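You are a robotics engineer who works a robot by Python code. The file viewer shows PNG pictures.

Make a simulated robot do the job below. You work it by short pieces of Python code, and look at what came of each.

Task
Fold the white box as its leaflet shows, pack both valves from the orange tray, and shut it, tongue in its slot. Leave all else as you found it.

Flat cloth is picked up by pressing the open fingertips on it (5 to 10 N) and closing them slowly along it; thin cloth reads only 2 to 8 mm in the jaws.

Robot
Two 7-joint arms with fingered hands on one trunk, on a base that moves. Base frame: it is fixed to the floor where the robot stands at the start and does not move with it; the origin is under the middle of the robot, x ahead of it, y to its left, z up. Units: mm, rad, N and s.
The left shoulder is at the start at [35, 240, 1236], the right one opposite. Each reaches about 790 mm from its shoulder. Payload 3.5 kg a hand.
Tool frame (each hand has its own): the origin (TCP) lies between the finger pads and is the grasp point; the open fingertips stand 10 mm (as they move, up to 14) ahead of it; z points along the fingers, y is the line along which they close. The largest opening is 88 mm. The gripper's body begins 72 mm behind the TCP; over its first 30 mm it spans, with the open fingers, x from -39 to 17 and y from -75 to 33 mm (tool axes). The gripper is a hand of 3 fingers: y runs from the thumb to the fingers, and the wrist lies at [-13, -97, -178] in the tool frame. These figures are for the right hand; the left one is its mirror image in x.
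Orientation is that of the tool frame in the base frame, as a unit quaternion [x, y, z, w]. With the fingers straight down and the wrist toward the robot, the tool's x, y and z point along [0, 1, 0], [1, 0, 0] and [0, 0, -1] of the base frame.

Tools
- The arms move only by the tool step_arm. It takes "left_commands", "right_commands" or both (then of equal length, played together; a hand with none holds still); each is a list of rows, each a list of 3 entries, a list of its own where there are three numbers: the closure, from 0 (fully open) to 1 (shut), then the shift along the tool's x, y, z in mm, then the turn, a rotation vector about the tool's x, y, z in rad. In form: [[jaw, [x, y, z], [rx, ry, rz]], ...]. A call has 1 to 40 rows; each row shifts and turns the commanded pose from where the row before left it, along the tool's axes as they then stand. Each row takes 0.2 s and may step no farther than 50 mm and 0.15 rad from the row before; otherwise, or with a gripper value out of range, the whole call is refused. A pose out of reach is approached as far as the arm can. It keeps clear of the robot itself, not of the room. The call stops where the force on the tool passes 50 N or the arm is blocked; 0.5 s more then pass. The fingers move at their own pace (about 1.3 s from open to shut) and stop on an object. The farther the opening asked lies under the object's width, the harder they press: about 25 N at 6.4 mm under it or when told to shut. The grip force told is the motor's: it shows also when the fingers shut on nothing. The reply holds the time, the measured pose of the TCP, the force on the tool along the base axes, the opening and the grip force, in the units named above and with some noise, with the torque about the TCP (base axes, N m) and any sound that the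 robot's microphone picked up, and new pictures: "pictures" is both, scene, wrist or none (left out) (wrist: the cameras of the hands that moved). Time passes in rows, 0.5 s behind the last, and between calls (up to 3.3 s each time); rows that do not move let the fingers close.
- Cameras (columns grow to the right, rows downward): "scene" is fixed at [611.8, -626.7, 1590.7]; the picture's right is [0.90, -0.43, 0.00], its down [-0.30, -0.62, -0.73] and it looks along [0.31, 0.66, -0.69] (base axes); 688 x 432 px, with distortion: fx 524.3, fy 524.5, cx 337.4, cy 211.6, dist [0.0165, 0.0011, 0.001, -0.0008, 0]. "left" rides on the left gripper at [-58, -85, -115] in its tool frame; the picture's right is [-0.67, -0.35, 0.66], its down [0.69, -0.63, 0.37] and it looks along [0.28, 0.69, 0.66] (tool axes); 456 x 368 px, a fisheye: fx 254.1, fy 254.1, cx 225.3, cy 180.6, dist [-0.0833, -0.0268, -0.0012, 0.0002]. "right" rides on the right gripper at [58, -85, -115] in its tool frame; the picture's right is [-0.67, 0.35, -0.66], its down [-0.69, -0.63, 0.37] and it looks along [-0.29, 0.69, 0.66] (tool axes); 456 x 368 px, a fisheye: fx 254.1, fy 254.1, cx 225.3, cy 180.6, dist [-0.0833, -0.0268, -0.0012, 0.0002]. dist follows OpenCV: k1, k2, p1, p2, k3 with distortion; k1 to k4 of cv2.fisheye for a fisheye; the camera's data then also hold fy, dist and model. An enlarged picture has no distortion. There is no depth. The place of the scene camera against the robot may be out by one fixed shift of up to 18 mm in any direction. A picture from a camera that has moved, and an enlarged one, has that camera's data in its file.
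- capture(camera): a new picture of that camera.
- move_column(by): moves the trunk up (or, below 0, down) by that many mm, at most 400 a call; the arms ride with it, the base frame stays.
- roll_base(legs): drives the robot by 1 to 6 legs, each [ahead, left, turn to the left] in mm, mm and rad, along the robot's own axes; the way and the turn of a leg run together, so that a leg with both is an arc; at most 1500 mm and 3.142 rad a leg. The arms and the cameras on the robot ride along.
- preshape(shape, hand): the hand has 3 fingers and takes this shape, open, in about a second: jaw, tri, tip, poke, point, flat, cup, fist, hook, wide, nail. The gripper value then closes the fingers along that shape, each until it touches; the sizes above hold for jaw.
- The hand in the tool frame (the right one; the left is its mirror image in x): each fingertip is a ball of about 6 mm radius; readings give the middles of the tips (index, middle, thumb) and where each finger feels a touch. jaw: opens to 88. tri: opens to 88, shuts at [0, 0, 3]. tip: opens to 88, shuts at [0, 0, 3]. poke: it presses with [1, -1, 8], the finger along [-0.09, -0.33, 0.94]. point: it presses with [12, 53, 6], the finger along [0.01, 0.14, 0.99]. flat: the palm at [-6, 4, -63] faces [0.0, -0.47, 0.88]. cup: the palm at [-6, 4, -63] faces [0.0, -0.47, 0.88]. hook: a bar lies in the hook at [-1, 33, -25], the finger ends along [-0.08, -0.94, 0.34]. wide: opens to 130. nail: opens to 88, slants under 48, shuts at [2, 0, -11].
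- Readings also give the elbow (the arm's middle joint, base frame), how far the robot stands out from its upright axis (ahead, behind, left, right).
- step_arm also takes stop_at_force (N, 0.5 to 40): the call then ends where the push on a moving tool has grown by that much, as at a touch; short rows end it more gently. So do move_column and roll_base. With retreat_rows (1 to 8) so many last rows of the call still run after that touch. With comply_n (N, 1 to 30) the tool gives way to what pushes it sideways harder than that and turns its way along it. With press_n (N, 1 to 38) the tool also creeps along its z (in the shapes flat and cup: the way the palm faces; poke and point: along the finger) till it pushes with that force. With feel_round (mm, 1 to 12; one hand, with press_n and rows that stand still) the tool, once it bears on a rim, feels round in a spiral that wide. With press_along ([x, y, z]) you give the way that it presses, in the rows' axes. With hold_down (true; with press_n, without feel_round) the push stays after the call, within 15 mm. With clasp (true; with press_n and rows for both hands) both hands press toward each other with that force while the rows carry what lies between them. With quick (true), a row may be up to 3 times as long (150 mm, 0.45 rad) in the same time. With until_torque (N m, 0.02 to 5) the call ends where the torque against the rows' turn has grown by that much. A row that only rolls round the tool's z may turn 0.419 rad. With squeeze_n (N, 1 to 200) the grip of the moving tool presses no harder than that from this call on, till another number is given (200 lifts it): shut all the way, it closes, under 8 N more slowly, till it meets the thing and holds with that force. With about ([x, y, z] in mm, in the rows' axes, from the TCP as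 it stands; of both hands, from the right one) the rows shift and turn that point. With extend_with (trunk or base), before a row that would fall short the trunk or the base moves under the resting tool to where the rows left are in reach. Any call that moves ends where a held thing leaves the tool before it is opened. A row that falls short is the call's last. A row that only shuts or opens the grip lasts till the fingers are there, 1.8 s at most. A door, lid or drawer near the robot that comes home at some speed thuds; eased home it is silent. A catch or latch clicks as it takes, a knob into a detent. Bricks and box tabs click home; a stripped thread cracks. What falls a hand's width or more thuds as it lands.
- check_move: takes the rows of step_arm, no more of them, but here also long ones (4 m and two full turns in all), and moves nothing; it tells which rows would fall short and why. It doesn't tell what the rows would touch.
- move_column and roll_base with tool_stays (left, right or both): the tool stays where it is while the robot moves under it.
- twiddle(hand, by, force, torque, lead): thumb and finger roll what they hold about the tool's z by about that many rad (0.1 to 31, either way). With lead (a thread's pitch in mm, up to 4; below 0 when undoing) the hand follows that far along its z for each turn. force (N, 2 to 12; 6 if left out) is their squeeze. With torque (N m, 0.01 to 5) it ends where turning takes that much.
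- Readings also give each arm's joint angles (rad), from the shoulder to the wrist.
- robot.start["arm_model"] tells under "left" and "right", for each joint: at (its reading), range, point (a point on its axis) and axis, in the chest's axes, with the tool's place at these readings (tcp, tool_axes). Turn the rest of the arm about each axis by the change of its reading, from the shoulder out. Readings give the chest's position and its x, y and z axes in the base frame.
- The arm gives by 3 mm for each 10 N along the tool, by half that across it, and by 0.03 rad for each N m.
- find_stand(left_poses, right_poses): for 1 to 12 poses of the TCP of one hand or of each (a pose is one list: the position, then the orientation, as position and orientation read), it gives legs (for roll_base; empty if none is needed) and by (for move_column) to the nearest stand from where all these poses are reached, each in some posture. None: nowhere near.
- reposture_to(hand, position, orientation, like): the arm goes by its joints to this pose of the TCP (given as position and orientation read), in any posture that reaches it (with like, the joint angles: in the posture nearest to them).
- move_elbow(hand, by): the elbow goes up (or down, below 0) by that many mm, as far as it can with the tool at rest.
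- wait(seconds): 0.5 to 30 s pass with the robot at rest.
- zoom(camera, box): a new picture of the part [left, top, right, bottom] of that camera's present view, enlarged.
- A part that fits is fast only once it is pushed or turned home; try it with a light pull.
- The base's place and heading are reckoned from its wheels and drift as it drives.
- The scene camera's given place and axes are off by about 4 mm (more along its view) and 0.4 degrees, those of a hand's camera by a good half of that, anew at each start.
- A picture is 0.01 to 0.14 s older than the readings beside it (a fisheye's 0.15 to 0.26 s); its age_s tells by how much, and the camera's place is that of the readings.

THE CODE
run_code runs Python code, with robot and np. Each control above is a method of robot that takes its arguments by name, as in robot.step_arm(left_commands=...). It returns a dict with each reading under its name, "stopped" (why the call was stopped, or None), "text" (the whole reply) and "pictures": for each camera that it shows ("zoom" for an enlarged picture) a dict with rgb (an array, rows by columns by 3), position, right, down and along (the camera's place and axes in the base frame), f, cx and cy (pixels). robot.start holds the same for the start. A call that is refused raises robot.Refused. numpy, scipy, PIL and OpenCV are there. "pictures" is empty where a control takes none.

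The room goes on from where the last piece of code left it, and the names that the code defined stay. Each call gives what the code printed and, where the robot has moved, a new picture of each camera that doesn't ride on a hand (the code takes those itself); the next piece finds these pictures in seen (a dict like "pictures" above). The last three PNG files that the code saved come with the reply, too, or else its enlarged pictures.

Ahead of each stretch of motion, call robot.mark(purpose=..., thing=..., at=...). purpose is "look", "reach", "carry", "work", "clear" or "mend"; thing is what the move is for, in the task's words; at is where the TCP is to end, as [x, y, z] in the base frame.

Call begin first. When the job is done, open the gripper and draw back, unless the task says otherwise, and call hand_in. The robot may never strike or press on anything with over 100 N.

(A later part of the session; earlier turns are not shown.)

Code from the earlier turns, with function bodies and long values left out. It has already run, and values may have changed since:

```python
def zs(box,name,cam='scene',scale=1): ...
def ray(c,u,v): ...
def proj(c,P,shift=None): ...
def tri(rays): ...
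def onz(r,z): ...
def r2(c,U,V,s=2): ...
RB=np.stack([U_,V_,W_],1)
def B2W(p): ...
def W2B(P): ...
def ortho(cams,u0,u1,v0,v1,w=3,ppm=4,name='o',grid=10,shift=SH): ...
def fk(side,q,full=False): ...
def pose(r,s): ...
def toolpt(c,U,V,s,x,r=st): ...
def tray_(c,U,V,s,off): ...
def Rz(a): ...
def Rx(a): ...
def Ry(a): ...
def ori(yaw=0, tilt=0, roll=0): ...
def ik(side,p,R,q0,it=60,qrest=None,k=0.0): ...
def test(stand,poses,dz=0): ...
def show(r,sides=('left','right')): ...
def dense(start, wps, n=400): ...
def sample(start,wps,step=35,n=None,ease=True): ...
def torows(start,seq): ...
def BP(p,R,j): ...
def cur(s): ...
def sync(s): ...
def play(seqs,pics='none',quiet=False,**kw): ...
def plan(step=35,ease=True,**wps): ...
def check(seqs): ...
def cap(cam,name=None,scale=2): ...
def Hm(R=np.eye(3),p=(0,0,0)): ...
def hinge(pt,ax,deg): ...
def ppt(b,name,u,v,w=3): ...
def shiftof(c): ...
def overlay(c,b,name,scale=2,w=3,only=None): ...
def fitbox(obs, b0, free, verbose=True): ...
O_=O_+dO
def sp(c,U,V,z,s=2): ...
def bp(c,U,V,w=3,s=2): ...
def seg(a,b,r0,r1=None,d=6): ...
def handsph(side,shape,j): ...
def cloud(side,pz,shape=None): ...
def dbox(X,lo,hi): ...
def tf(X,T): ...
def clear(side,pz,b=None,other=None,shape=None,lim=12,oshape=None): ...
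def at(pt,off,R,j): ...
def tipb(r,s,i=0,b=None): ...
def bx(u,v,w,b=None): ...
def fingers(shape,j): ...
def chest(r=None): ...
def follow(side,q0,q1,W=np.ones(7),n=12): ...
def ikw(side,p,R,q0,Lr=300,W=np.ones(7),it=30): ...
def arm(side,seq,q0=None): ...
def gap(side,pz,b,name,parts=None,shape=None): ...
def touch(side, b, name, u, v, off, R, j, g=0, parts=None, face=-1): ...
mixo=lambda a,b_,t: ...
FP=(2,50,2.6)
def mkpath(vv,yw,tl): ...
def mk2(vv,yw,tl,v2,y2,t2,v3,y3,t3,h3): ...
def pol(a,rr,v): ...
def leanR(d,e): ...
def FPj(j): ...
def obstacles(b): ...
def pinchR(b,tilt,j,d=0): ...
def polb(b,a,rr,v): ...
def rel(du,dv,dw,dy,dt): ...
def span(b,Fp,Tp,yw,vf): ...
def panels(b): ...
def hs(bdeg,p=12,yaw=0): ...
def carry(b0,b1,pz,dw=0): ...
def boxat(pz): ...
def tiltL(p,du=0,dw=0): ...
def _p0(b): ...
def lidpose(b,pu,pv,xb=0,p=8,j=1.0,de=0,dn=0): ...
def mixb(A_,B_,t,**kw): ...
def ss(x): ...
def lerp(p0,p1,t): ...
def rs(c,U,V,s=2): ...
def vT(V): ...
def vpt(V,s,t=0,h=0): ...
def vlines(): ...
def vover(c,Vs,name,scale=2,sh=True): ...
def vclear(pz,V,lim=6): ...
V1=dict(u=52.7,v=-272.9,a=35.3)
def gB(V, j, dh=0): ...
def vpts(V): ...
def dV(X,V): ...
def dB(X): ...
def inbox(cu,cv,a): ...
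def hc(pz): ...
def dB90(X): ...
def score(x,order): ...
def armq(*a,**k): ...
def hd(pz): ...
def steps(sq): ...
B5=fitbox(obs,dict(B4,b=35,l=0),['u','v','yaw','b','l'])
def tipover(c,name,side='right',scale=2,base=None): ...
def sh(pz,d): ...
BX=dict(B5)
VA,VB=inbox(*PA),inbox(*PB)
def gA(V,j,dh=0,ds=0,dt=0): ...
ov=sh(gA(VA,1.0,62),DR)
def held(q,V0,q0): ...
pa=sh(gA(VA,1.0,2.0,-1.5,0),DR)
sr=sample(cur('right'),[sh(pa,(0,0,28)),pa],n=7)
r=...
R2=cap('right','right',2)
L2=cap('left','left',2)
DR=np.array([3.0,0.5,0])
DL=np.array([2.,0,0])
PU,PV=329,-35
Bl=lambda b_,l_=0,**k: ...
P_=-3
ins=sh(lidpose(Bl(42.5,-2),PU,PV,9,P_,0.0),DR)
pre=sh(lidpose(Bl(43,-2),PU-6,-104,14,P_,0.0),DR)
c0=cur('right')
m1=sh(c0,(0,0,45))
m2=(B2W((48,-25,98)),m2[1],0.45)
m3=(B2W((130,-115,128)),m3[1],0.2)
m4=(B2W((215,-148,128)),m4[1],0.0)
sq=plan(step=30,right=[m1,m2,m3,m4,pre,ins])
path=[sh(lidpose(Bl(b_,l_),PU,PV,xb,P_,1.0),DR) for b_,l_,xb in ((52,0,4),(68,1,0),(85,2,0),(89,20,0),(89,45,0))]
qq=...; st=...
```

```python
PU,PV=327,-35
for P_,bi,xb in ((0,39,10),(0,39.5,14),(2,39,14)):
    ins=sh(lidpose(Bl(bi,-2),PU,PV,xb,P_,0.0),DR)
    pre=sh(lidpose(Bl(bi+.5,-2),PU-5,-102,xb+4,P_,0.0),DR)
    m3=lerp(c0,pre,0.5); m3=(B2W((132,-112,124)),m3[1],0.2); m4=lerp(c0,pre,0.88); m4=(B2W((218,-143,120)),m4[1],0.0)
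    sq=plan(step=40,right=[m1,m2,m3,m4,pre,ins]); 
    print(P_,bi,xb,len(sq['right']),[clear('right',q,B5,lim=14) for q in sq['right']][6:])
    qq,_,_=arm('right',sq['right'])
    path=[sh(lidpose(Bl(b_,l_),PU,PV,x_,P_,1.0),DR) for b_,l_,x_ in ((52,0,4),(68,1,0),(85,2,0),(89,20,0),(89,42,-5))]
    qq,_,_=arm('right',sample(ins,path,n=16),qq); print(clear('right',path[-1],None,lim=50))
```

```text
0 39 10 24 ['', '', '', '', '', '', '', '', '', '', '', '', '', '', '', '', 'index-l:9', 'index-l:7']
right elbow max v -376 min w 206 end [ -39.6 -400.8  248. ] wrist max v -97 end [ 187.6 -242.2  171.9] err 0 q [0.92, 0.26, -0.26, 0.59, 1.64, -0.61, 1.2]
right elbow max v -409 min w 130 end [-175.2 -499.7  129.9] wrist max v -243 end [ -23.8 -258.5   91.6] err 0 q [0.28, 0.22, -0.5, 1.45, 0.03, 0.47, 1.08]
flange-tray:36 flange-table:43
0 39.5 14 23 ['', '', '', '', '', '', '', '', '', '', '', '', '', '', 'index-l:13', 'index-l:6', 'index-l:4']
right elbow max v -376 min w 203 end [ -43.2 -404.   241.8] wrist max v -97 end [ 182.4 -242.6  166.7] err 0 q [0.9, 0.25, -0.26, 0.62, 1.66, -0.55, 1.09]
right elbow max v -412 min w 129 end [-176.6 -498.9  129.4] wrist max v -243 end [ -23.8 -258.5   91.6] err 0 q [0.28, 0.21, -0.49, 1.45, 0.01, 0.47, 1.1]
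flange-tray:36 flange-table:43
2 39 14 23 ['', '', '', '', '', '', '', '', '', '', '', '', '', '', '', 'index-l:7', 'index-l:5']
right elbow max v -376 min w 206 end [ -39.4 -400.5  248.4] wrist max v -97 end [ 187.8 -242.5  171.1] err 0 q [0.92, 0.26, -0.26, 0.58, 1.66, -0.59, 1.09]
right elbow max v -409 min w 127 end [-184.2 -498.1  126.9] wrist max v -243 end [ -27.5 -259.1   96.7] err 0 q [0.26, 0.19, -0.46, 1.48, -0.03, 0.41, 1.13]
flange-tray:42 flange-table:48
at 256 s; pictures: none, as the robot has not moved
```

```python
P_=0
ins=sh(lidpose(Bl(39,-2),PU,PV,10,P_,0.0),DR)
pre=sh(lidpose(Bl(39.5,-2),PU-5,-102,14,P_,0.0),DR)
m3=lerp(c0,pre,0.5); m3=(B2W((132,-112,124)),m3[1],0.2); m4=lerp(c0,pre,0.88); m4=(B2W((218,-143,120)),m4[1],0.0)
sq=plan(step=40,right=[m1,m2,m3,m4,pre,ins]); steps(sq)
print([clear('right',q,B5,lim=8) for q in sq['right']][:8])
robot.mark(purpose='reach',thing='white box lid',at=ins[0].tolist())
r=play(sq)
Z=zs([285,110,505,250],'Z',scale=2)
R2=cap('right','right',2)
L2=cap('left','left',2)
```

```text
right [(5, 0.0), (14, 0.0), (20, 0.0), (21, 0.07), (23, 0.12), (17, 0.13), (19, 0.13), (21, 0.13), (21, 0.13), (21, 0.13), (19, 0.13), (16, 0.13), (16, 0.13), (16, 0.13), (16, 0.13), (15, 0.13), (14, 0.13), (14, 0.13), (20, 0.13), (19, 0.12), (21, 0.03), (25, 0.02), (17, 0.01), (6, 0.0)]
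['', '', '', '', '', '', '', '']
t 261.3 stopped: None
right tcp [253.8 -56.5 114.7] F [0.6 0.1 0. ] T [0.01, -0.02, -0.01] w 87.0 ff 0.1 elbow [ -42.1 -400.7  250. ]
   tips [[292.6, -50.2, 84.9], [284.5, -51.1, 73.8], [217.9, -57.8, 149.0]] q [0.925, 0.258, -0.257, 0.583, 1.649, -0.613, 1.197]
  > right joints allow a turn about the tool's z of: [0.349, -0.175]
  > stops so far: 1
at 261 s; pictures: scene, Z.png, right.png, left.png
```

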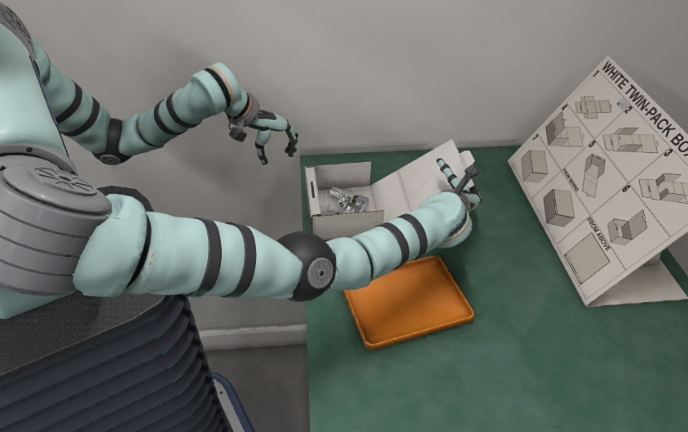

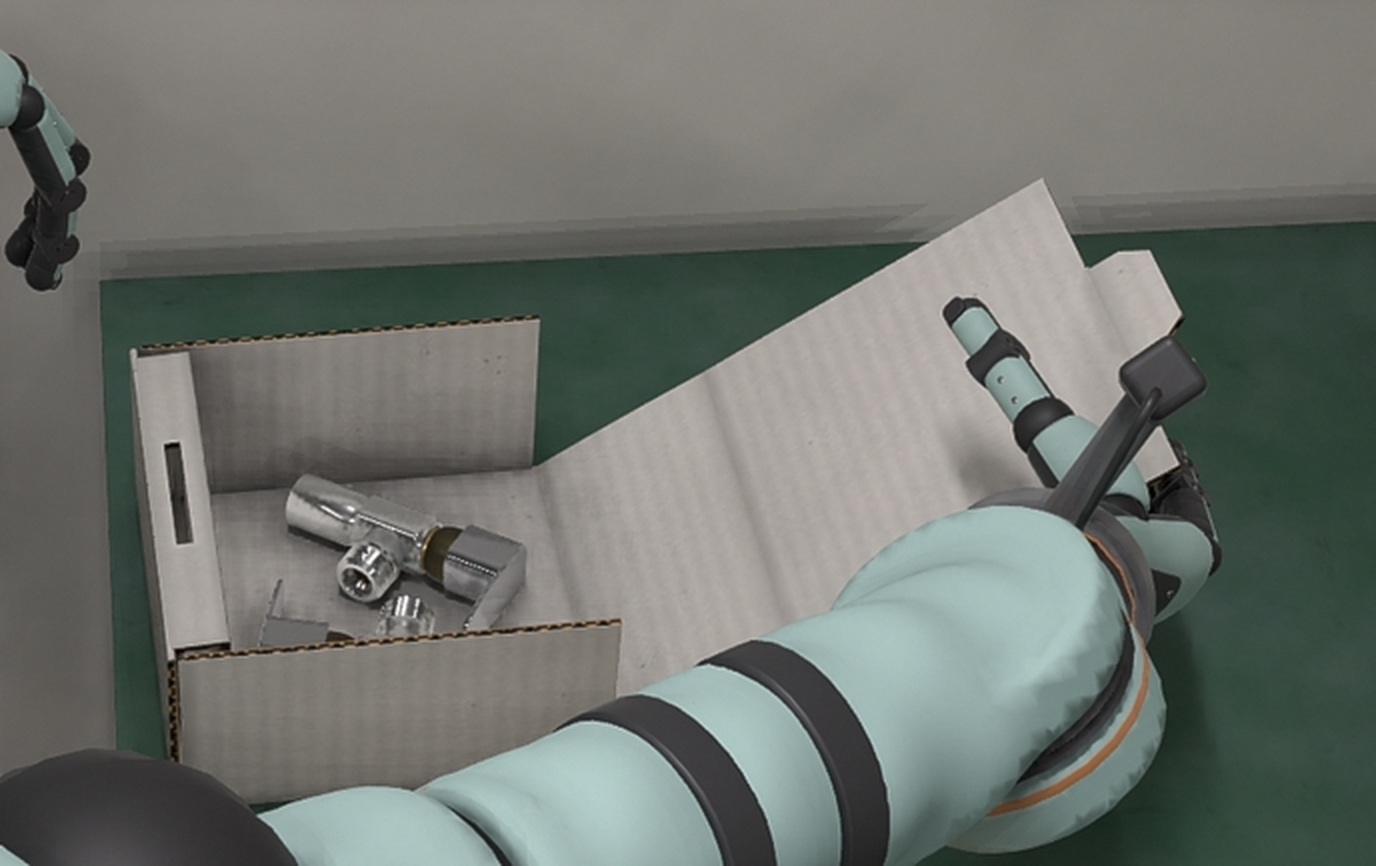

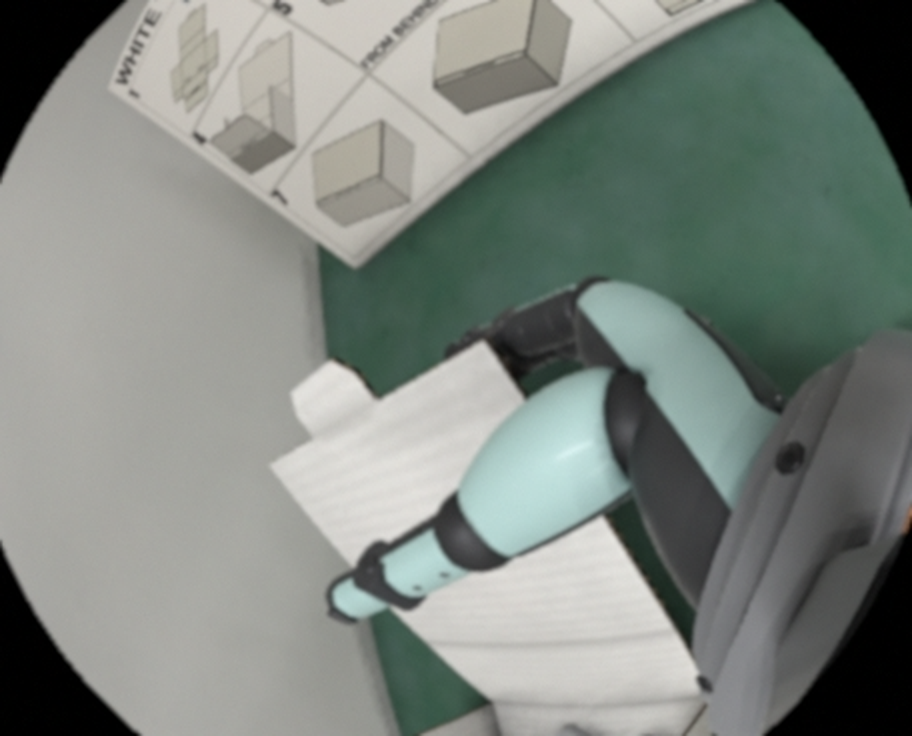

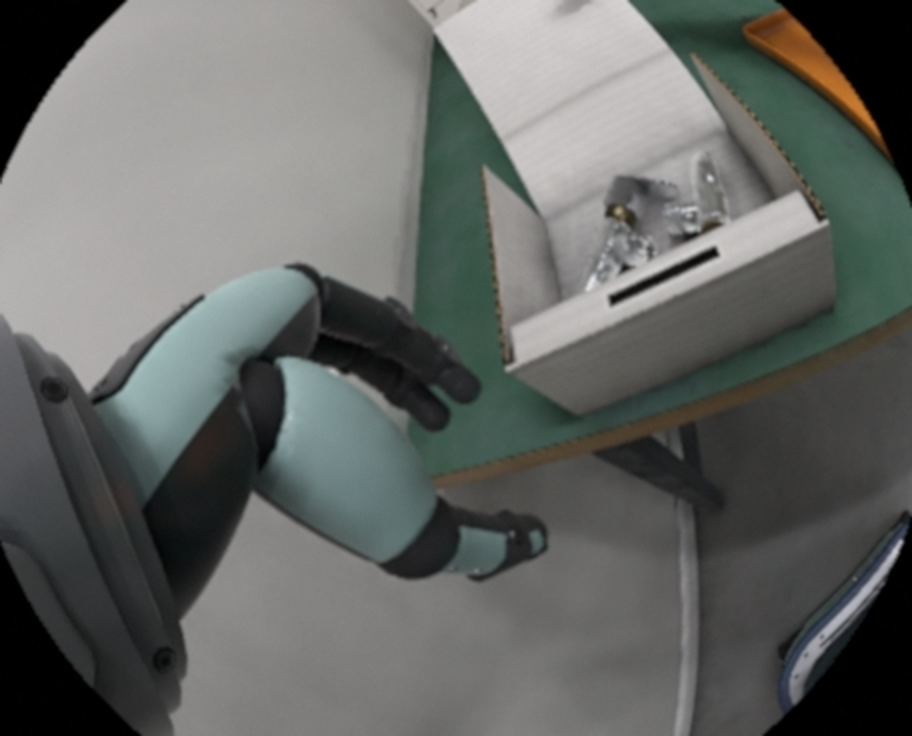

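```python
def tpose(b,e,n,v=-3,tilt=0,j=0.0,dy=0):
    return sh(at(ppt(b,'l',348.3+e,v,1.5+n),FP,ori(b['yaw']+dy,tilt),j),DL*0)
def gfold(b,pz,g0=0):
    # smallest tongue angle above g0 at which the left fingers do not cut into it
    C=cloud('left',pz); X=np.r_[C['index'],C['middle']]; hit=None
    for g_ in np.arange(max(g0-25,0),181,2.):
        T,lo,hi=obstacles(dict(b,g=g_))['g']; d=dbox(tf(X,T),lo,hi).min()
        if d<0: hit=g_
    return hit
Bt=Bl(85,2)
print([np.round(F,0).tolist() for F in fingers('jaw',0.0)])
for e,n,tl in ((13,-9,0),(13,-5,0),(13,0,0),(13,5,3),(12,10,8),(8,14,15),(2,15,22),(-4,15,28),(-9,13,34),(-11,10,36),(-11,8,36),(-11,10,25),(-11,10,15)):
    pz=tpose(Bt,e,n,tilt=tl); print(e,n,tl,'g',gfold(Bt,pz),'lid gap %.1f'%gap('left',pz,Bt,'l'),clear('left',pz,None,other=lidpose(Bt,PU,PV,0,0,1.0)))
```

```text
[[[10.0, 24.0, -65.0], [8.0, 36.0, -29.0], [6.0, 43.0, -9.0], [5.0, 49.0, 2.0]], [[-8.0, 27.0, -66.0], [-9.0, 53.0, -33.0], [-9.0, 54.0, -8.0], [-9.0, 50.0, 3.0]], [[8.0, -24.0, -80.0], [5.0, -36.0, -42.0], [2.0, -46.0, -14.0], [0.0, -50.0, 1.0]]]
13 -9 0 g 14.0 lid gap 9.9 index-o.index:27
13 -5 0 g 24.0 lid gap 8.5 index-o.index:27
13 0 0 g 36.0 lid gap 8.1 index-o.index:27
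13 5 3 g 54.0 lid gap 8.6 index-o.index:28
12 10 8 g 68.0 lid gap 9.7 index-o.index:28
8 14 15 g 88.0 lid gap 9.6 index-o.index:27
2 15 22 g 112.0 lid gap 8.0 index-o.index:24
-4 15 28 g 132.0 lid gap 7.7 index-o.thumb:21
-9 13 34 g 152.0 lid gap 5.7 index-o.thumb:18
-11 10 36 g 166.0 lid gap 2.7 index-o.thumb:16
-11 8 36 g 176.0 lid gap 0.7 index-o.thumb:16
-11 10 25 g 166.0 lid gap 2.7 index-o.thumb:16
-11 10 15 g 166.0 lid gap 1.3 index-o.thumb:16
at 261 s; pictures: none, as the robot has not moved
```

```python
rc=[sh(lidpose(Bl(b_,l_),PU,PV,xb,0,j_),DR) for b_,l_,xb,j_ in ((39.5,-2,8.5,.15),(40.5,-2,6.5,.3),(42,-1.5,4.5,.45),(43.5,-1,3,.6),(45,-.5,2,.75),(46.5,0,1.5,.9),(48,0,1,1),(50,0,1,1))]
for b_,l_,de in ((53,.3,-.3),(57,.6,-.7),(62,.9,-1),(67,1.2,-1.3),(72,1.5,-1.6),(77,1.7,-2),(81,1.9,-2),(84,2,-2),(85,2,-2)):
    rc.append(sh(lidpose(Bl(b_,l_),PU,PV,0,0,1.0,de=de),DR))
tpre=sh(tpose(Bt,37,-16),DL)
sl=sample(cur('left'),[BP((-50,-5,190),ori(20,0),0.3),BP((25,-27,247),ori(9,0),0.1),tpre],n=len(rc))
sq={'left':sl,'right':rc}; steps(sq); arm('left',sl); check(sq)
print([clear('left',q,Bt,other=o,lim=15) for q,o in zip(sl,rc)])
robot.mark(purpose='work',thing='white box lid',at=rc[-1][0].tolist())
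r=play(sq,squeeze_n=24)
Z=zs([285,70,465,250],'Z',scale=2)
R2=cap('right','right',2)
L2=cap('left','left',2)
```

```text
left [(3, 0.01), (8, 0.02), (14, 0.03), (18, 0.03), (18, 0.04), (18, 0.04), (18, 0.04), (19, 0.04), (20, 0.04), (20, 0.04), (18, 0.04), (16, 0.04), (17, 0.02), (18, 0.02), (14, 0.02), (9, 0.01), (3, 0.0)]
right [(2, 0.02), (3, 0.02), (6, 0.0), (6, 0.01), (6, 0.02), (6, 0.03), (5, 0.02), (6, 0.03), (10, 0.04), (14, 0.08), (17, 0.09), (17, 0.09), (17, 0.09), (16, 0.09), (13, 0.07), (10, 0.05), (3, 0.02)]
left elbow max v 49 min w 148 end [-256.9   46.3  295.9] wrist max v -25 end [-12.8 -34.4 424.3] err 0 q [1.13, 0.21, -0.5, 1.38, 1.11, -1.84, 0.99]
every row is in reach
left fingertips at the last pose, as now bent (base frame): [[1047.0, 71.0, 1063.0], [1053.0, 84.0, 1064.0], [996.0, 94.0, 1064.0]]
right fingertips at the last pose, as now bent (base frame): [[1093.0, 32.0, 1007.0], [1093.0, 32.0, 993.0], [998.0, 62.0, 1007.0]]
['', '', '', '', '', '', '', '', '', '', '', '', '', 'middle-g:12 index-g:13', 'middle-g:11 index-g:12 index-o.index:52', 'index-o.index:49', 'index-o.index:50']
t 265.6 stopped: None
left tcp [ 82.7 -39.7 246.8] F [-0.2 -0.2 -1. ] T [-0.01, 0.01, 0.02] w 81.9 ff 0.0 elbow [-258.4   51.   294.6]
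   tips [[130.3, -41.0, 244.3], [131.4, -26.8, 244.0], [32.4, -42.8, 245.5]] q [1.119, 0.227, -0.517, 1.426, 1.122, -1.854, 1.019]
right tcp [117.4 -69.  186.1] F [ 0.6  1.  -0.6] T [0.02, -0.02, -0.05] w 0.0 ff 23.4 elbow [-138.4 -486.   149. ]
   tips [[119.7, -65.7, 190.6], [119.9, -65.1, 175.3], [110.5, -66.9, 186.7]] q [0.414, 0.243, -0.347, 1.55, 0.567, -0.283, 1.548]
  > right_touch: [[5.0, -1.7, 2.6], [-11.3, -0.3, 2.3], [0.2, -3.7, 1.6]]
  > left joints allow a turn about the tool's z of: [1.396, -1.571]
  > right joints allow a turn about the tool's z of: [2.443, -1.571]
  > stops so far: 1
at 266 s; pictures: scene, Z.png, right.png, left.png
```

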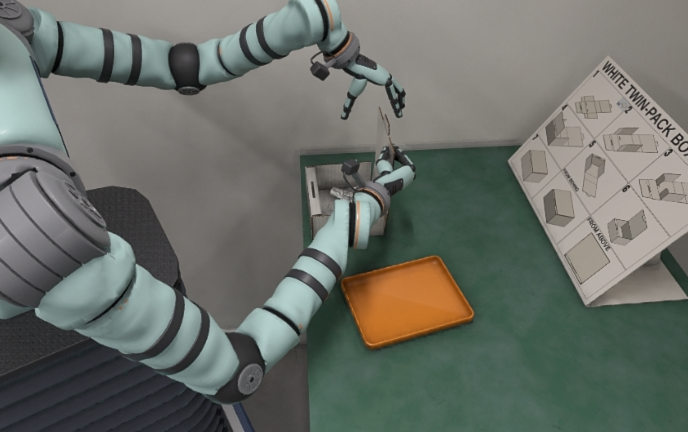

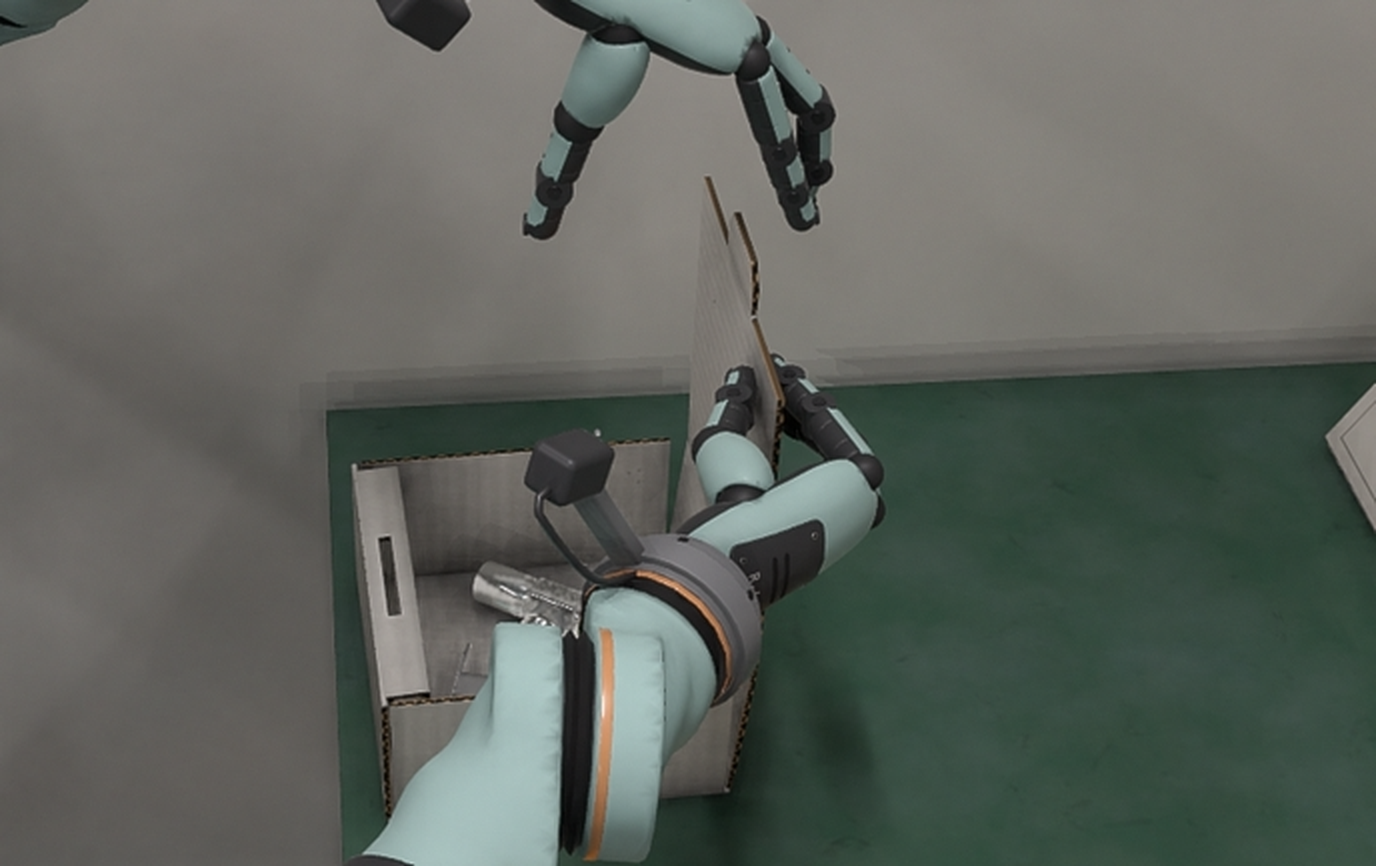

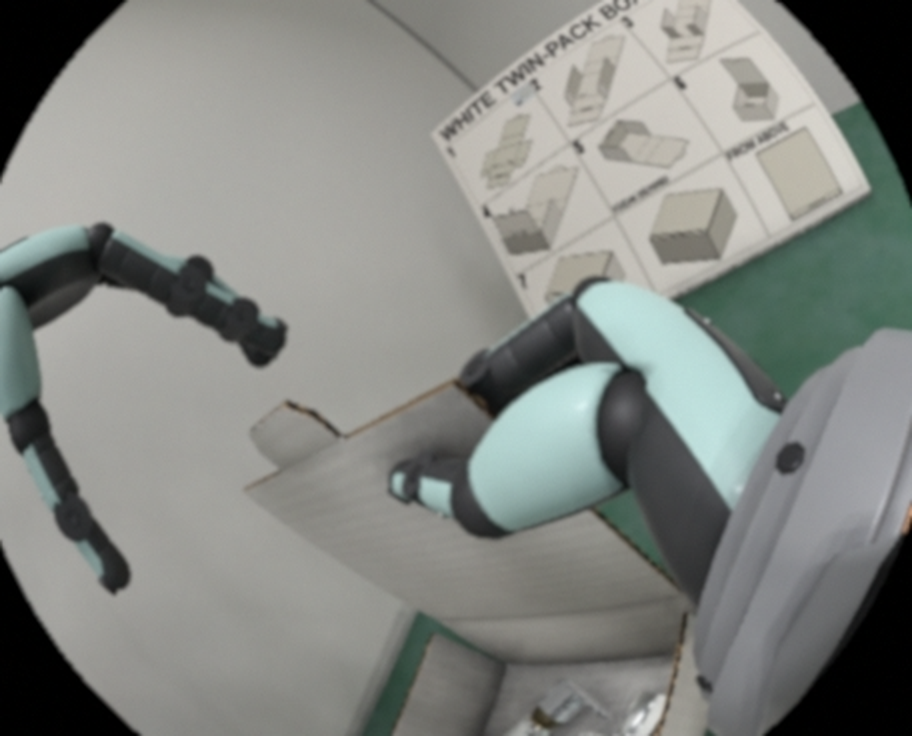

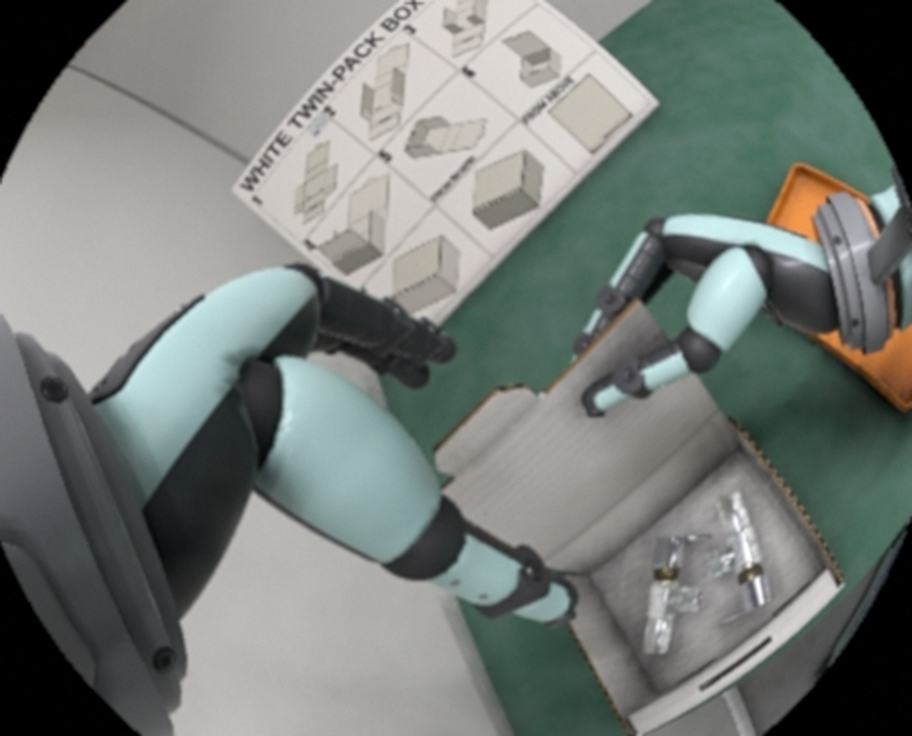

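```python
obs=[(Z,2,705,178,'l',347.2,76.3,3),(Z,2,778,402,'l',347.2,-76.3,3),(Z,2,670,440,'sL',139.7,144.8,3),(Z,2,386,703,'sR',0,-144.8,3),(Z,2,727,794,'sR',139.7,-76.5,0),(Z,2,735,213,'g',368,17,3),(Z,2,753,265,'g',368,-17,3),(Z,2,360,464,'sL',0,144.8,3)]
B6=fitbox(obs,Bt,['u','v','yaw','b','l','g'])
print('crease mid',ppt(B6,'l',348.3,0,1.5),'planned',ppt(Bt,'l',348.3,0,1.5))
ZF=zs([335,80,425,170],'ZF',scale=2); overlay(ZF,B6,'ZF',only=('l','g')); tipover(ZF,'ZF',side='left',base='ZF'); tipover(ZF,'ZF',side='right',base='ZF')
LZ=zs([180,130,340,290],'LZ',cam='left',scale=2); overlay(LZ,B6,'LZ',only=('l','g')); tipover(LZ,'LZ',side='left',base='LZ')
print(W2B(cur('left')[0]),W2B(cur('right')[0]))
```

```text
{'u': -38.68, 'v': -44.91, 'yaw': 4.64, 'f': 90, 't': 90, 'i': 90, 'sL': 89, 'sR': 89, 'eL': 90, 'eR': 90, 'pitch': 0, 'w': 0, 'roll': 0, 'b': 78.32, 'l': 14.39, 'g': -3.94} res [0.3 0.1 0.8 1.4 1.2 0.5 0.7 0.5]
crease mid [110.2 -32.8 206.7] planned [114.3 -32.1 207.8]
[ 84.7 -39.5 246.6] [119.  -69.  184.6]
at 266 s; pictures: ZF.png, LZ.png
```

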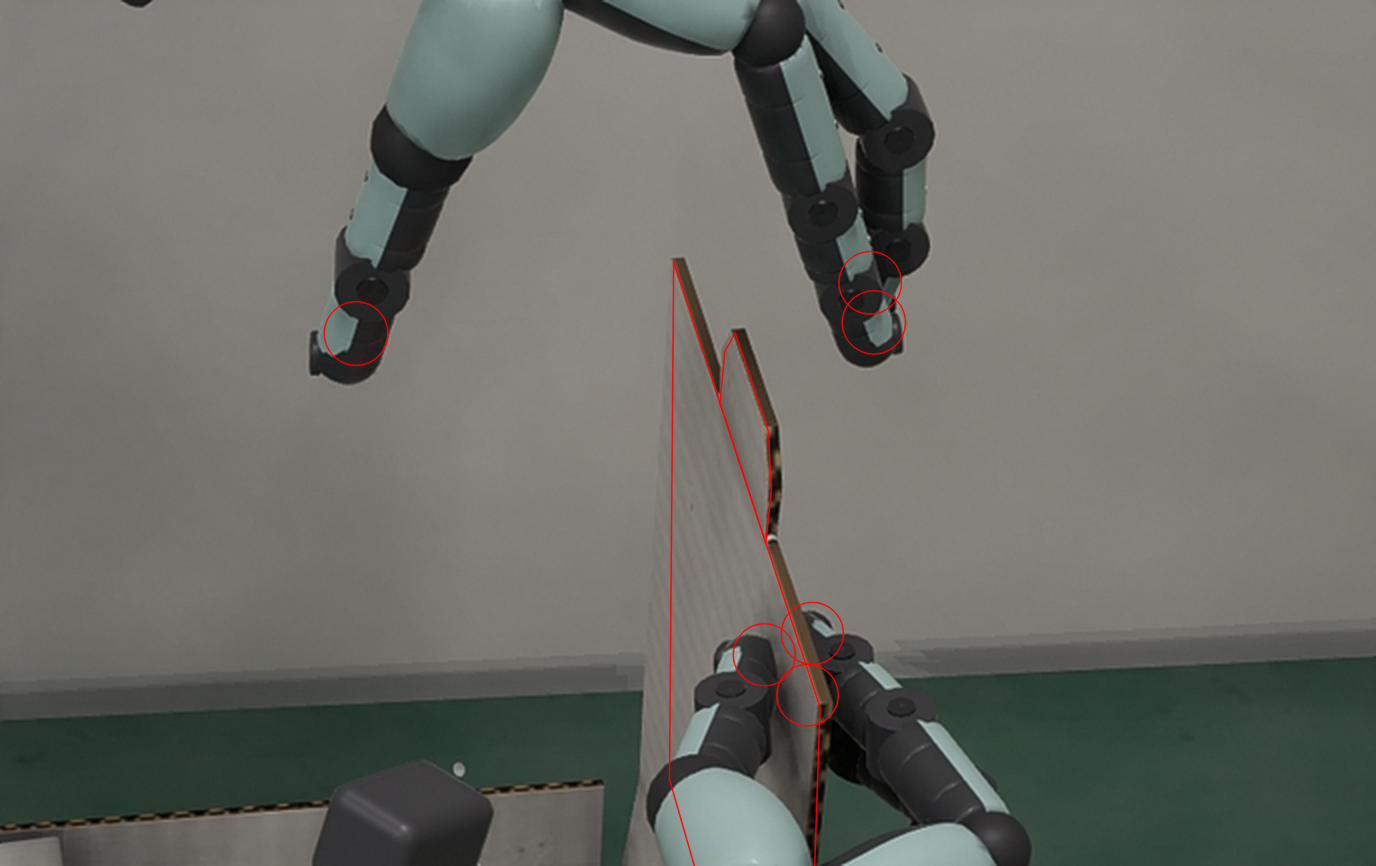

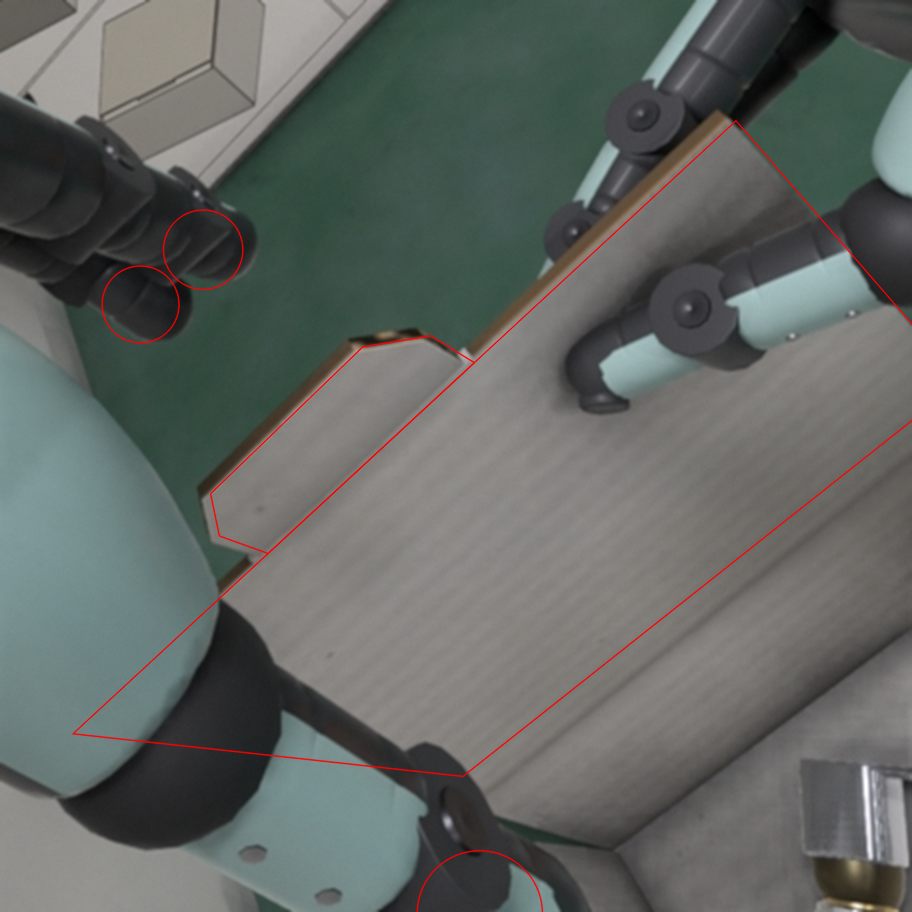

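```python
DL=np.array([3.2,0,0])
TV=-4
wp=[sh(tpose(B6,e,n,TV,tl),DL) for e,n,tl in ((22,-16,0),(15.5,-10,0),(14.5,0,0),(14,8,4),(12,14,8),(8,17.5,12))]
sq={'left':sample(cur('left'),wp,n=11)}; steps(sq)
robot.mark(purpose='work',thing='tongue',at=wp[-1][0].tolist())
r=play(sq); show(r,('right',))
ZF=zs([335,80,425,170],'ZF',scale=2)
LZ=zs([150,110,330,290],'LZ',cam='left',scale=2)
RZ=zs([70,150,250,330],'RZ',cam='right',scale=2)
```

```text
left [(3, 0.0), (8, 0.0), (11, 0.0), (11, 0.0), (6, 0.03), (4, 0.04), (4, 0.04), (4, 0.04), (4, 0.04), (3, 0.03), (1, 0.01)]
t 268.3 stopped: None
left tcp [ 44.7 -43.7 205.6] F [-0.4 -0.5  3. ] T [-0.0, -0.1, -0.02] w 81.0 ff 0.0 elbow [-319.7   67.5  229.4]
   tips [[91.8, -45.1, 212.9], [92.2, -30.9, 213.8], [-4.3, -46.8, 194.0]] q [0.848, 0.311, -0.586, 1.765, 0.853, -1.648, 1.025]
  > left_touch: [-, [8.5, 51.6, 10.0], -]
  > right_touch: [[4.9, -1.6, 3.3], [-11.1, 0.0, 3.7], [0.0, -4.5, 2.0]]
  > left joints allow a turn about the tool's z of: [2.443, -1.222]
  > stops so far: 1
t 268.3 stopped: None
right tcp [117.1 -69.  186.1] F [-0.3 -0.8 -0.7] T [-0.01, -0.05, -0.01] w 0.0 ff 24.1 elbow [-136.4 -481.9  149.7]
   tips [[118.6, -65.7, 191.0], [119.6, -65.1, 175.3], [108.5, -67.8, 186.3]] q [0.415, 0.243, -0.347, 1.546, 0.569, -0.281, 1.548]
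  > left_touch: [-, [8.5, 51.6, 10.0], -]
  > right_touch: [[4.9, -1.6, 3.3], [-11.1, 0.0, 3.7], [0.0, -4.5, 2.0]]
  > left joints allow a turn about the tool's z of: [2.443, -1.222]
  > stops so far: 1
at 268 s; pictures: scene, ZF.png, LZ.png, RZ.png
```

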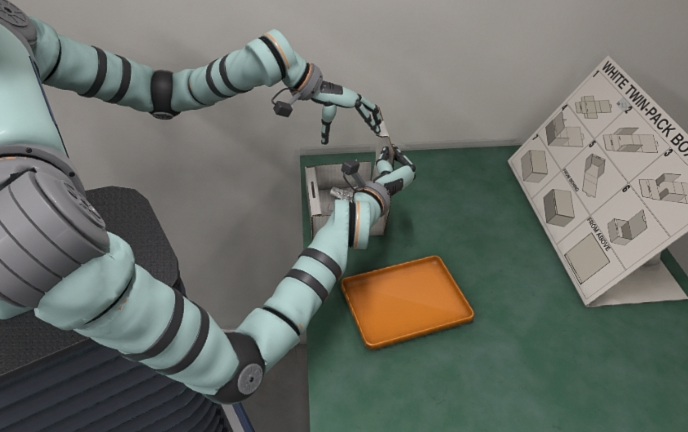

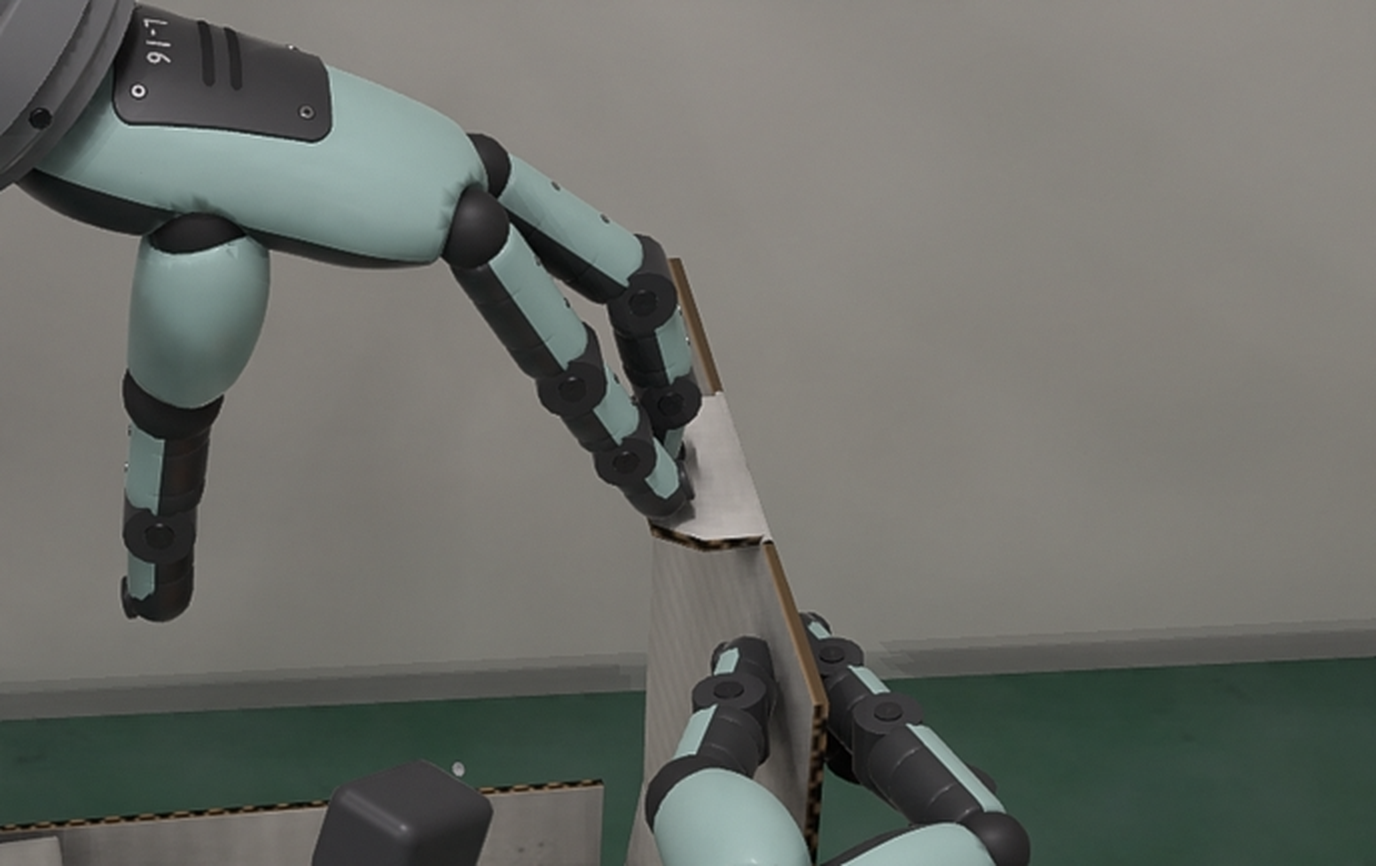

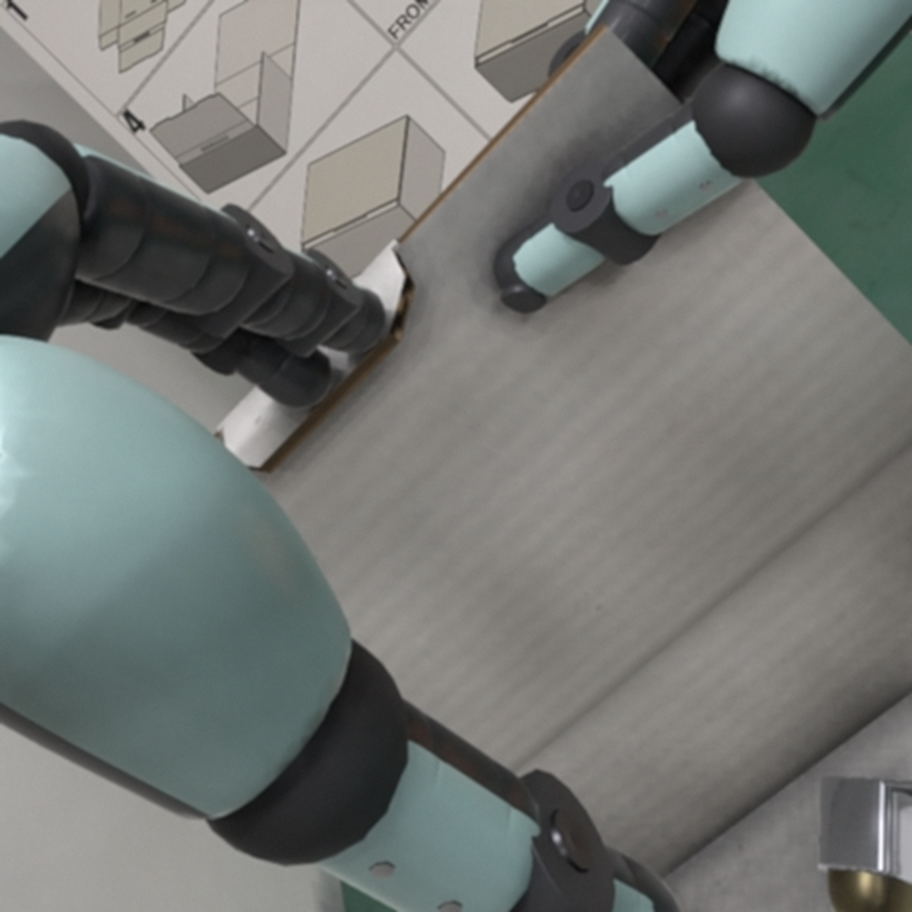

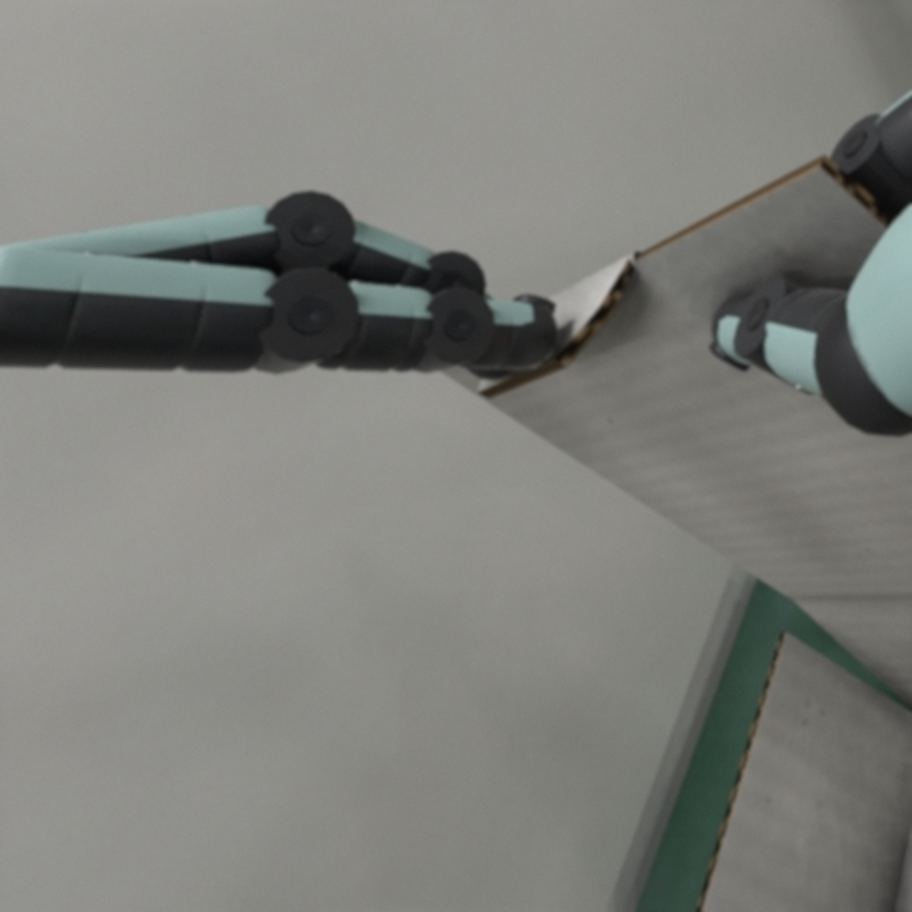

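```python
wp=[sh(tpose(B6,e,n,TV,tl,dy=dy),DL) for e,n,tl,dy in ((2,16.5,15,1),(-4,14.5,18,2),(-8,11,20,3),(-9.8,8,21,4),(-10.3,6,21,4))]
sq={'left':sample(cur('left'),wp,n=8)}; steps(sq); arm('left',sq['left'])
r=play(sq,stop_at_force=7); show(r,('right',))
ZF=zs([335,80,425,170],'ZF',scale=2)
LZ=zs([150,110,330,290],'LZ',cam='left',scale=2)
RZ=zs([70,150,250,330],'RZ',cam='right',scale=2)
```

```text
left [(1, 0.01), (4, 0.03), (5, 0.03), (5, 0.03), (5, 0.03), (5, 0.03), (4, 0.02), (2, 0.0)]
left elbow max v 67 min w 209 end [-335.9   57.1  209.8] wrist max v -43 end [-92.8 -57.  311.9] err 0 q [0.77, 0.29, -0.66, 1.72, 0.54, -1.4, 1.04]
t 270.6 stopped: None
left tcp [ 59.2 -46.2 180.6] F [-3.6 -0.7  1.8] T [0.05, -0.11, 0.04] w 81.8 ff 0.1 elbow [-343.4   57.6  206.5]
   tips [[103.9, -44.4, 194.9], [104.5, -29.9, 194.8], [13.0, -52.3, 161.4]] q [0.756, 0.293, -0.654, 1.758, 0.532, -1.407, 1.045]
  > left_touch: [-, [6.6, 55.1, 4.5], -]
  > right_touch: [[4.7, -1.1, 2.4], [-7.5, -0.5, 2.7], [-0.2, -4.5, 2.0]]
  > left joints allow a turn about the tool's z of: [4.887, -0.873]
  > stops so far: 1
t 270.6 stopped: None
right tcp [119.  -67.8 185. ] F [ 3.9 -0.6 -0.4] T [-0.03, 0.02, -0.06] w 0.0 ff 24.0 elbow [-136.4 -481.9  149.7]
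   tips [[121.1, -63.9, 189.4], [122.4, -64.2, 176.7], [111.3, -66.4, 185.3]] q [0.415, 0.243, -0.347, 1.546, 0.569, -0.283, 1.548]
  > left_touch: [-, [6.6, 55.1, 4.5], -]
  > right_touch: [[4.7, -1.1, 2.4], [-7.5, -0.5, 2.7], [-0.2, -4.5, 2.0]]
  > left joints allow a turn about the tool's z of: [4.887, -0.873]
  > stops so far: 1
at 271 s; pictures: scene, ZF.png, LZ.png, RZ.png
```

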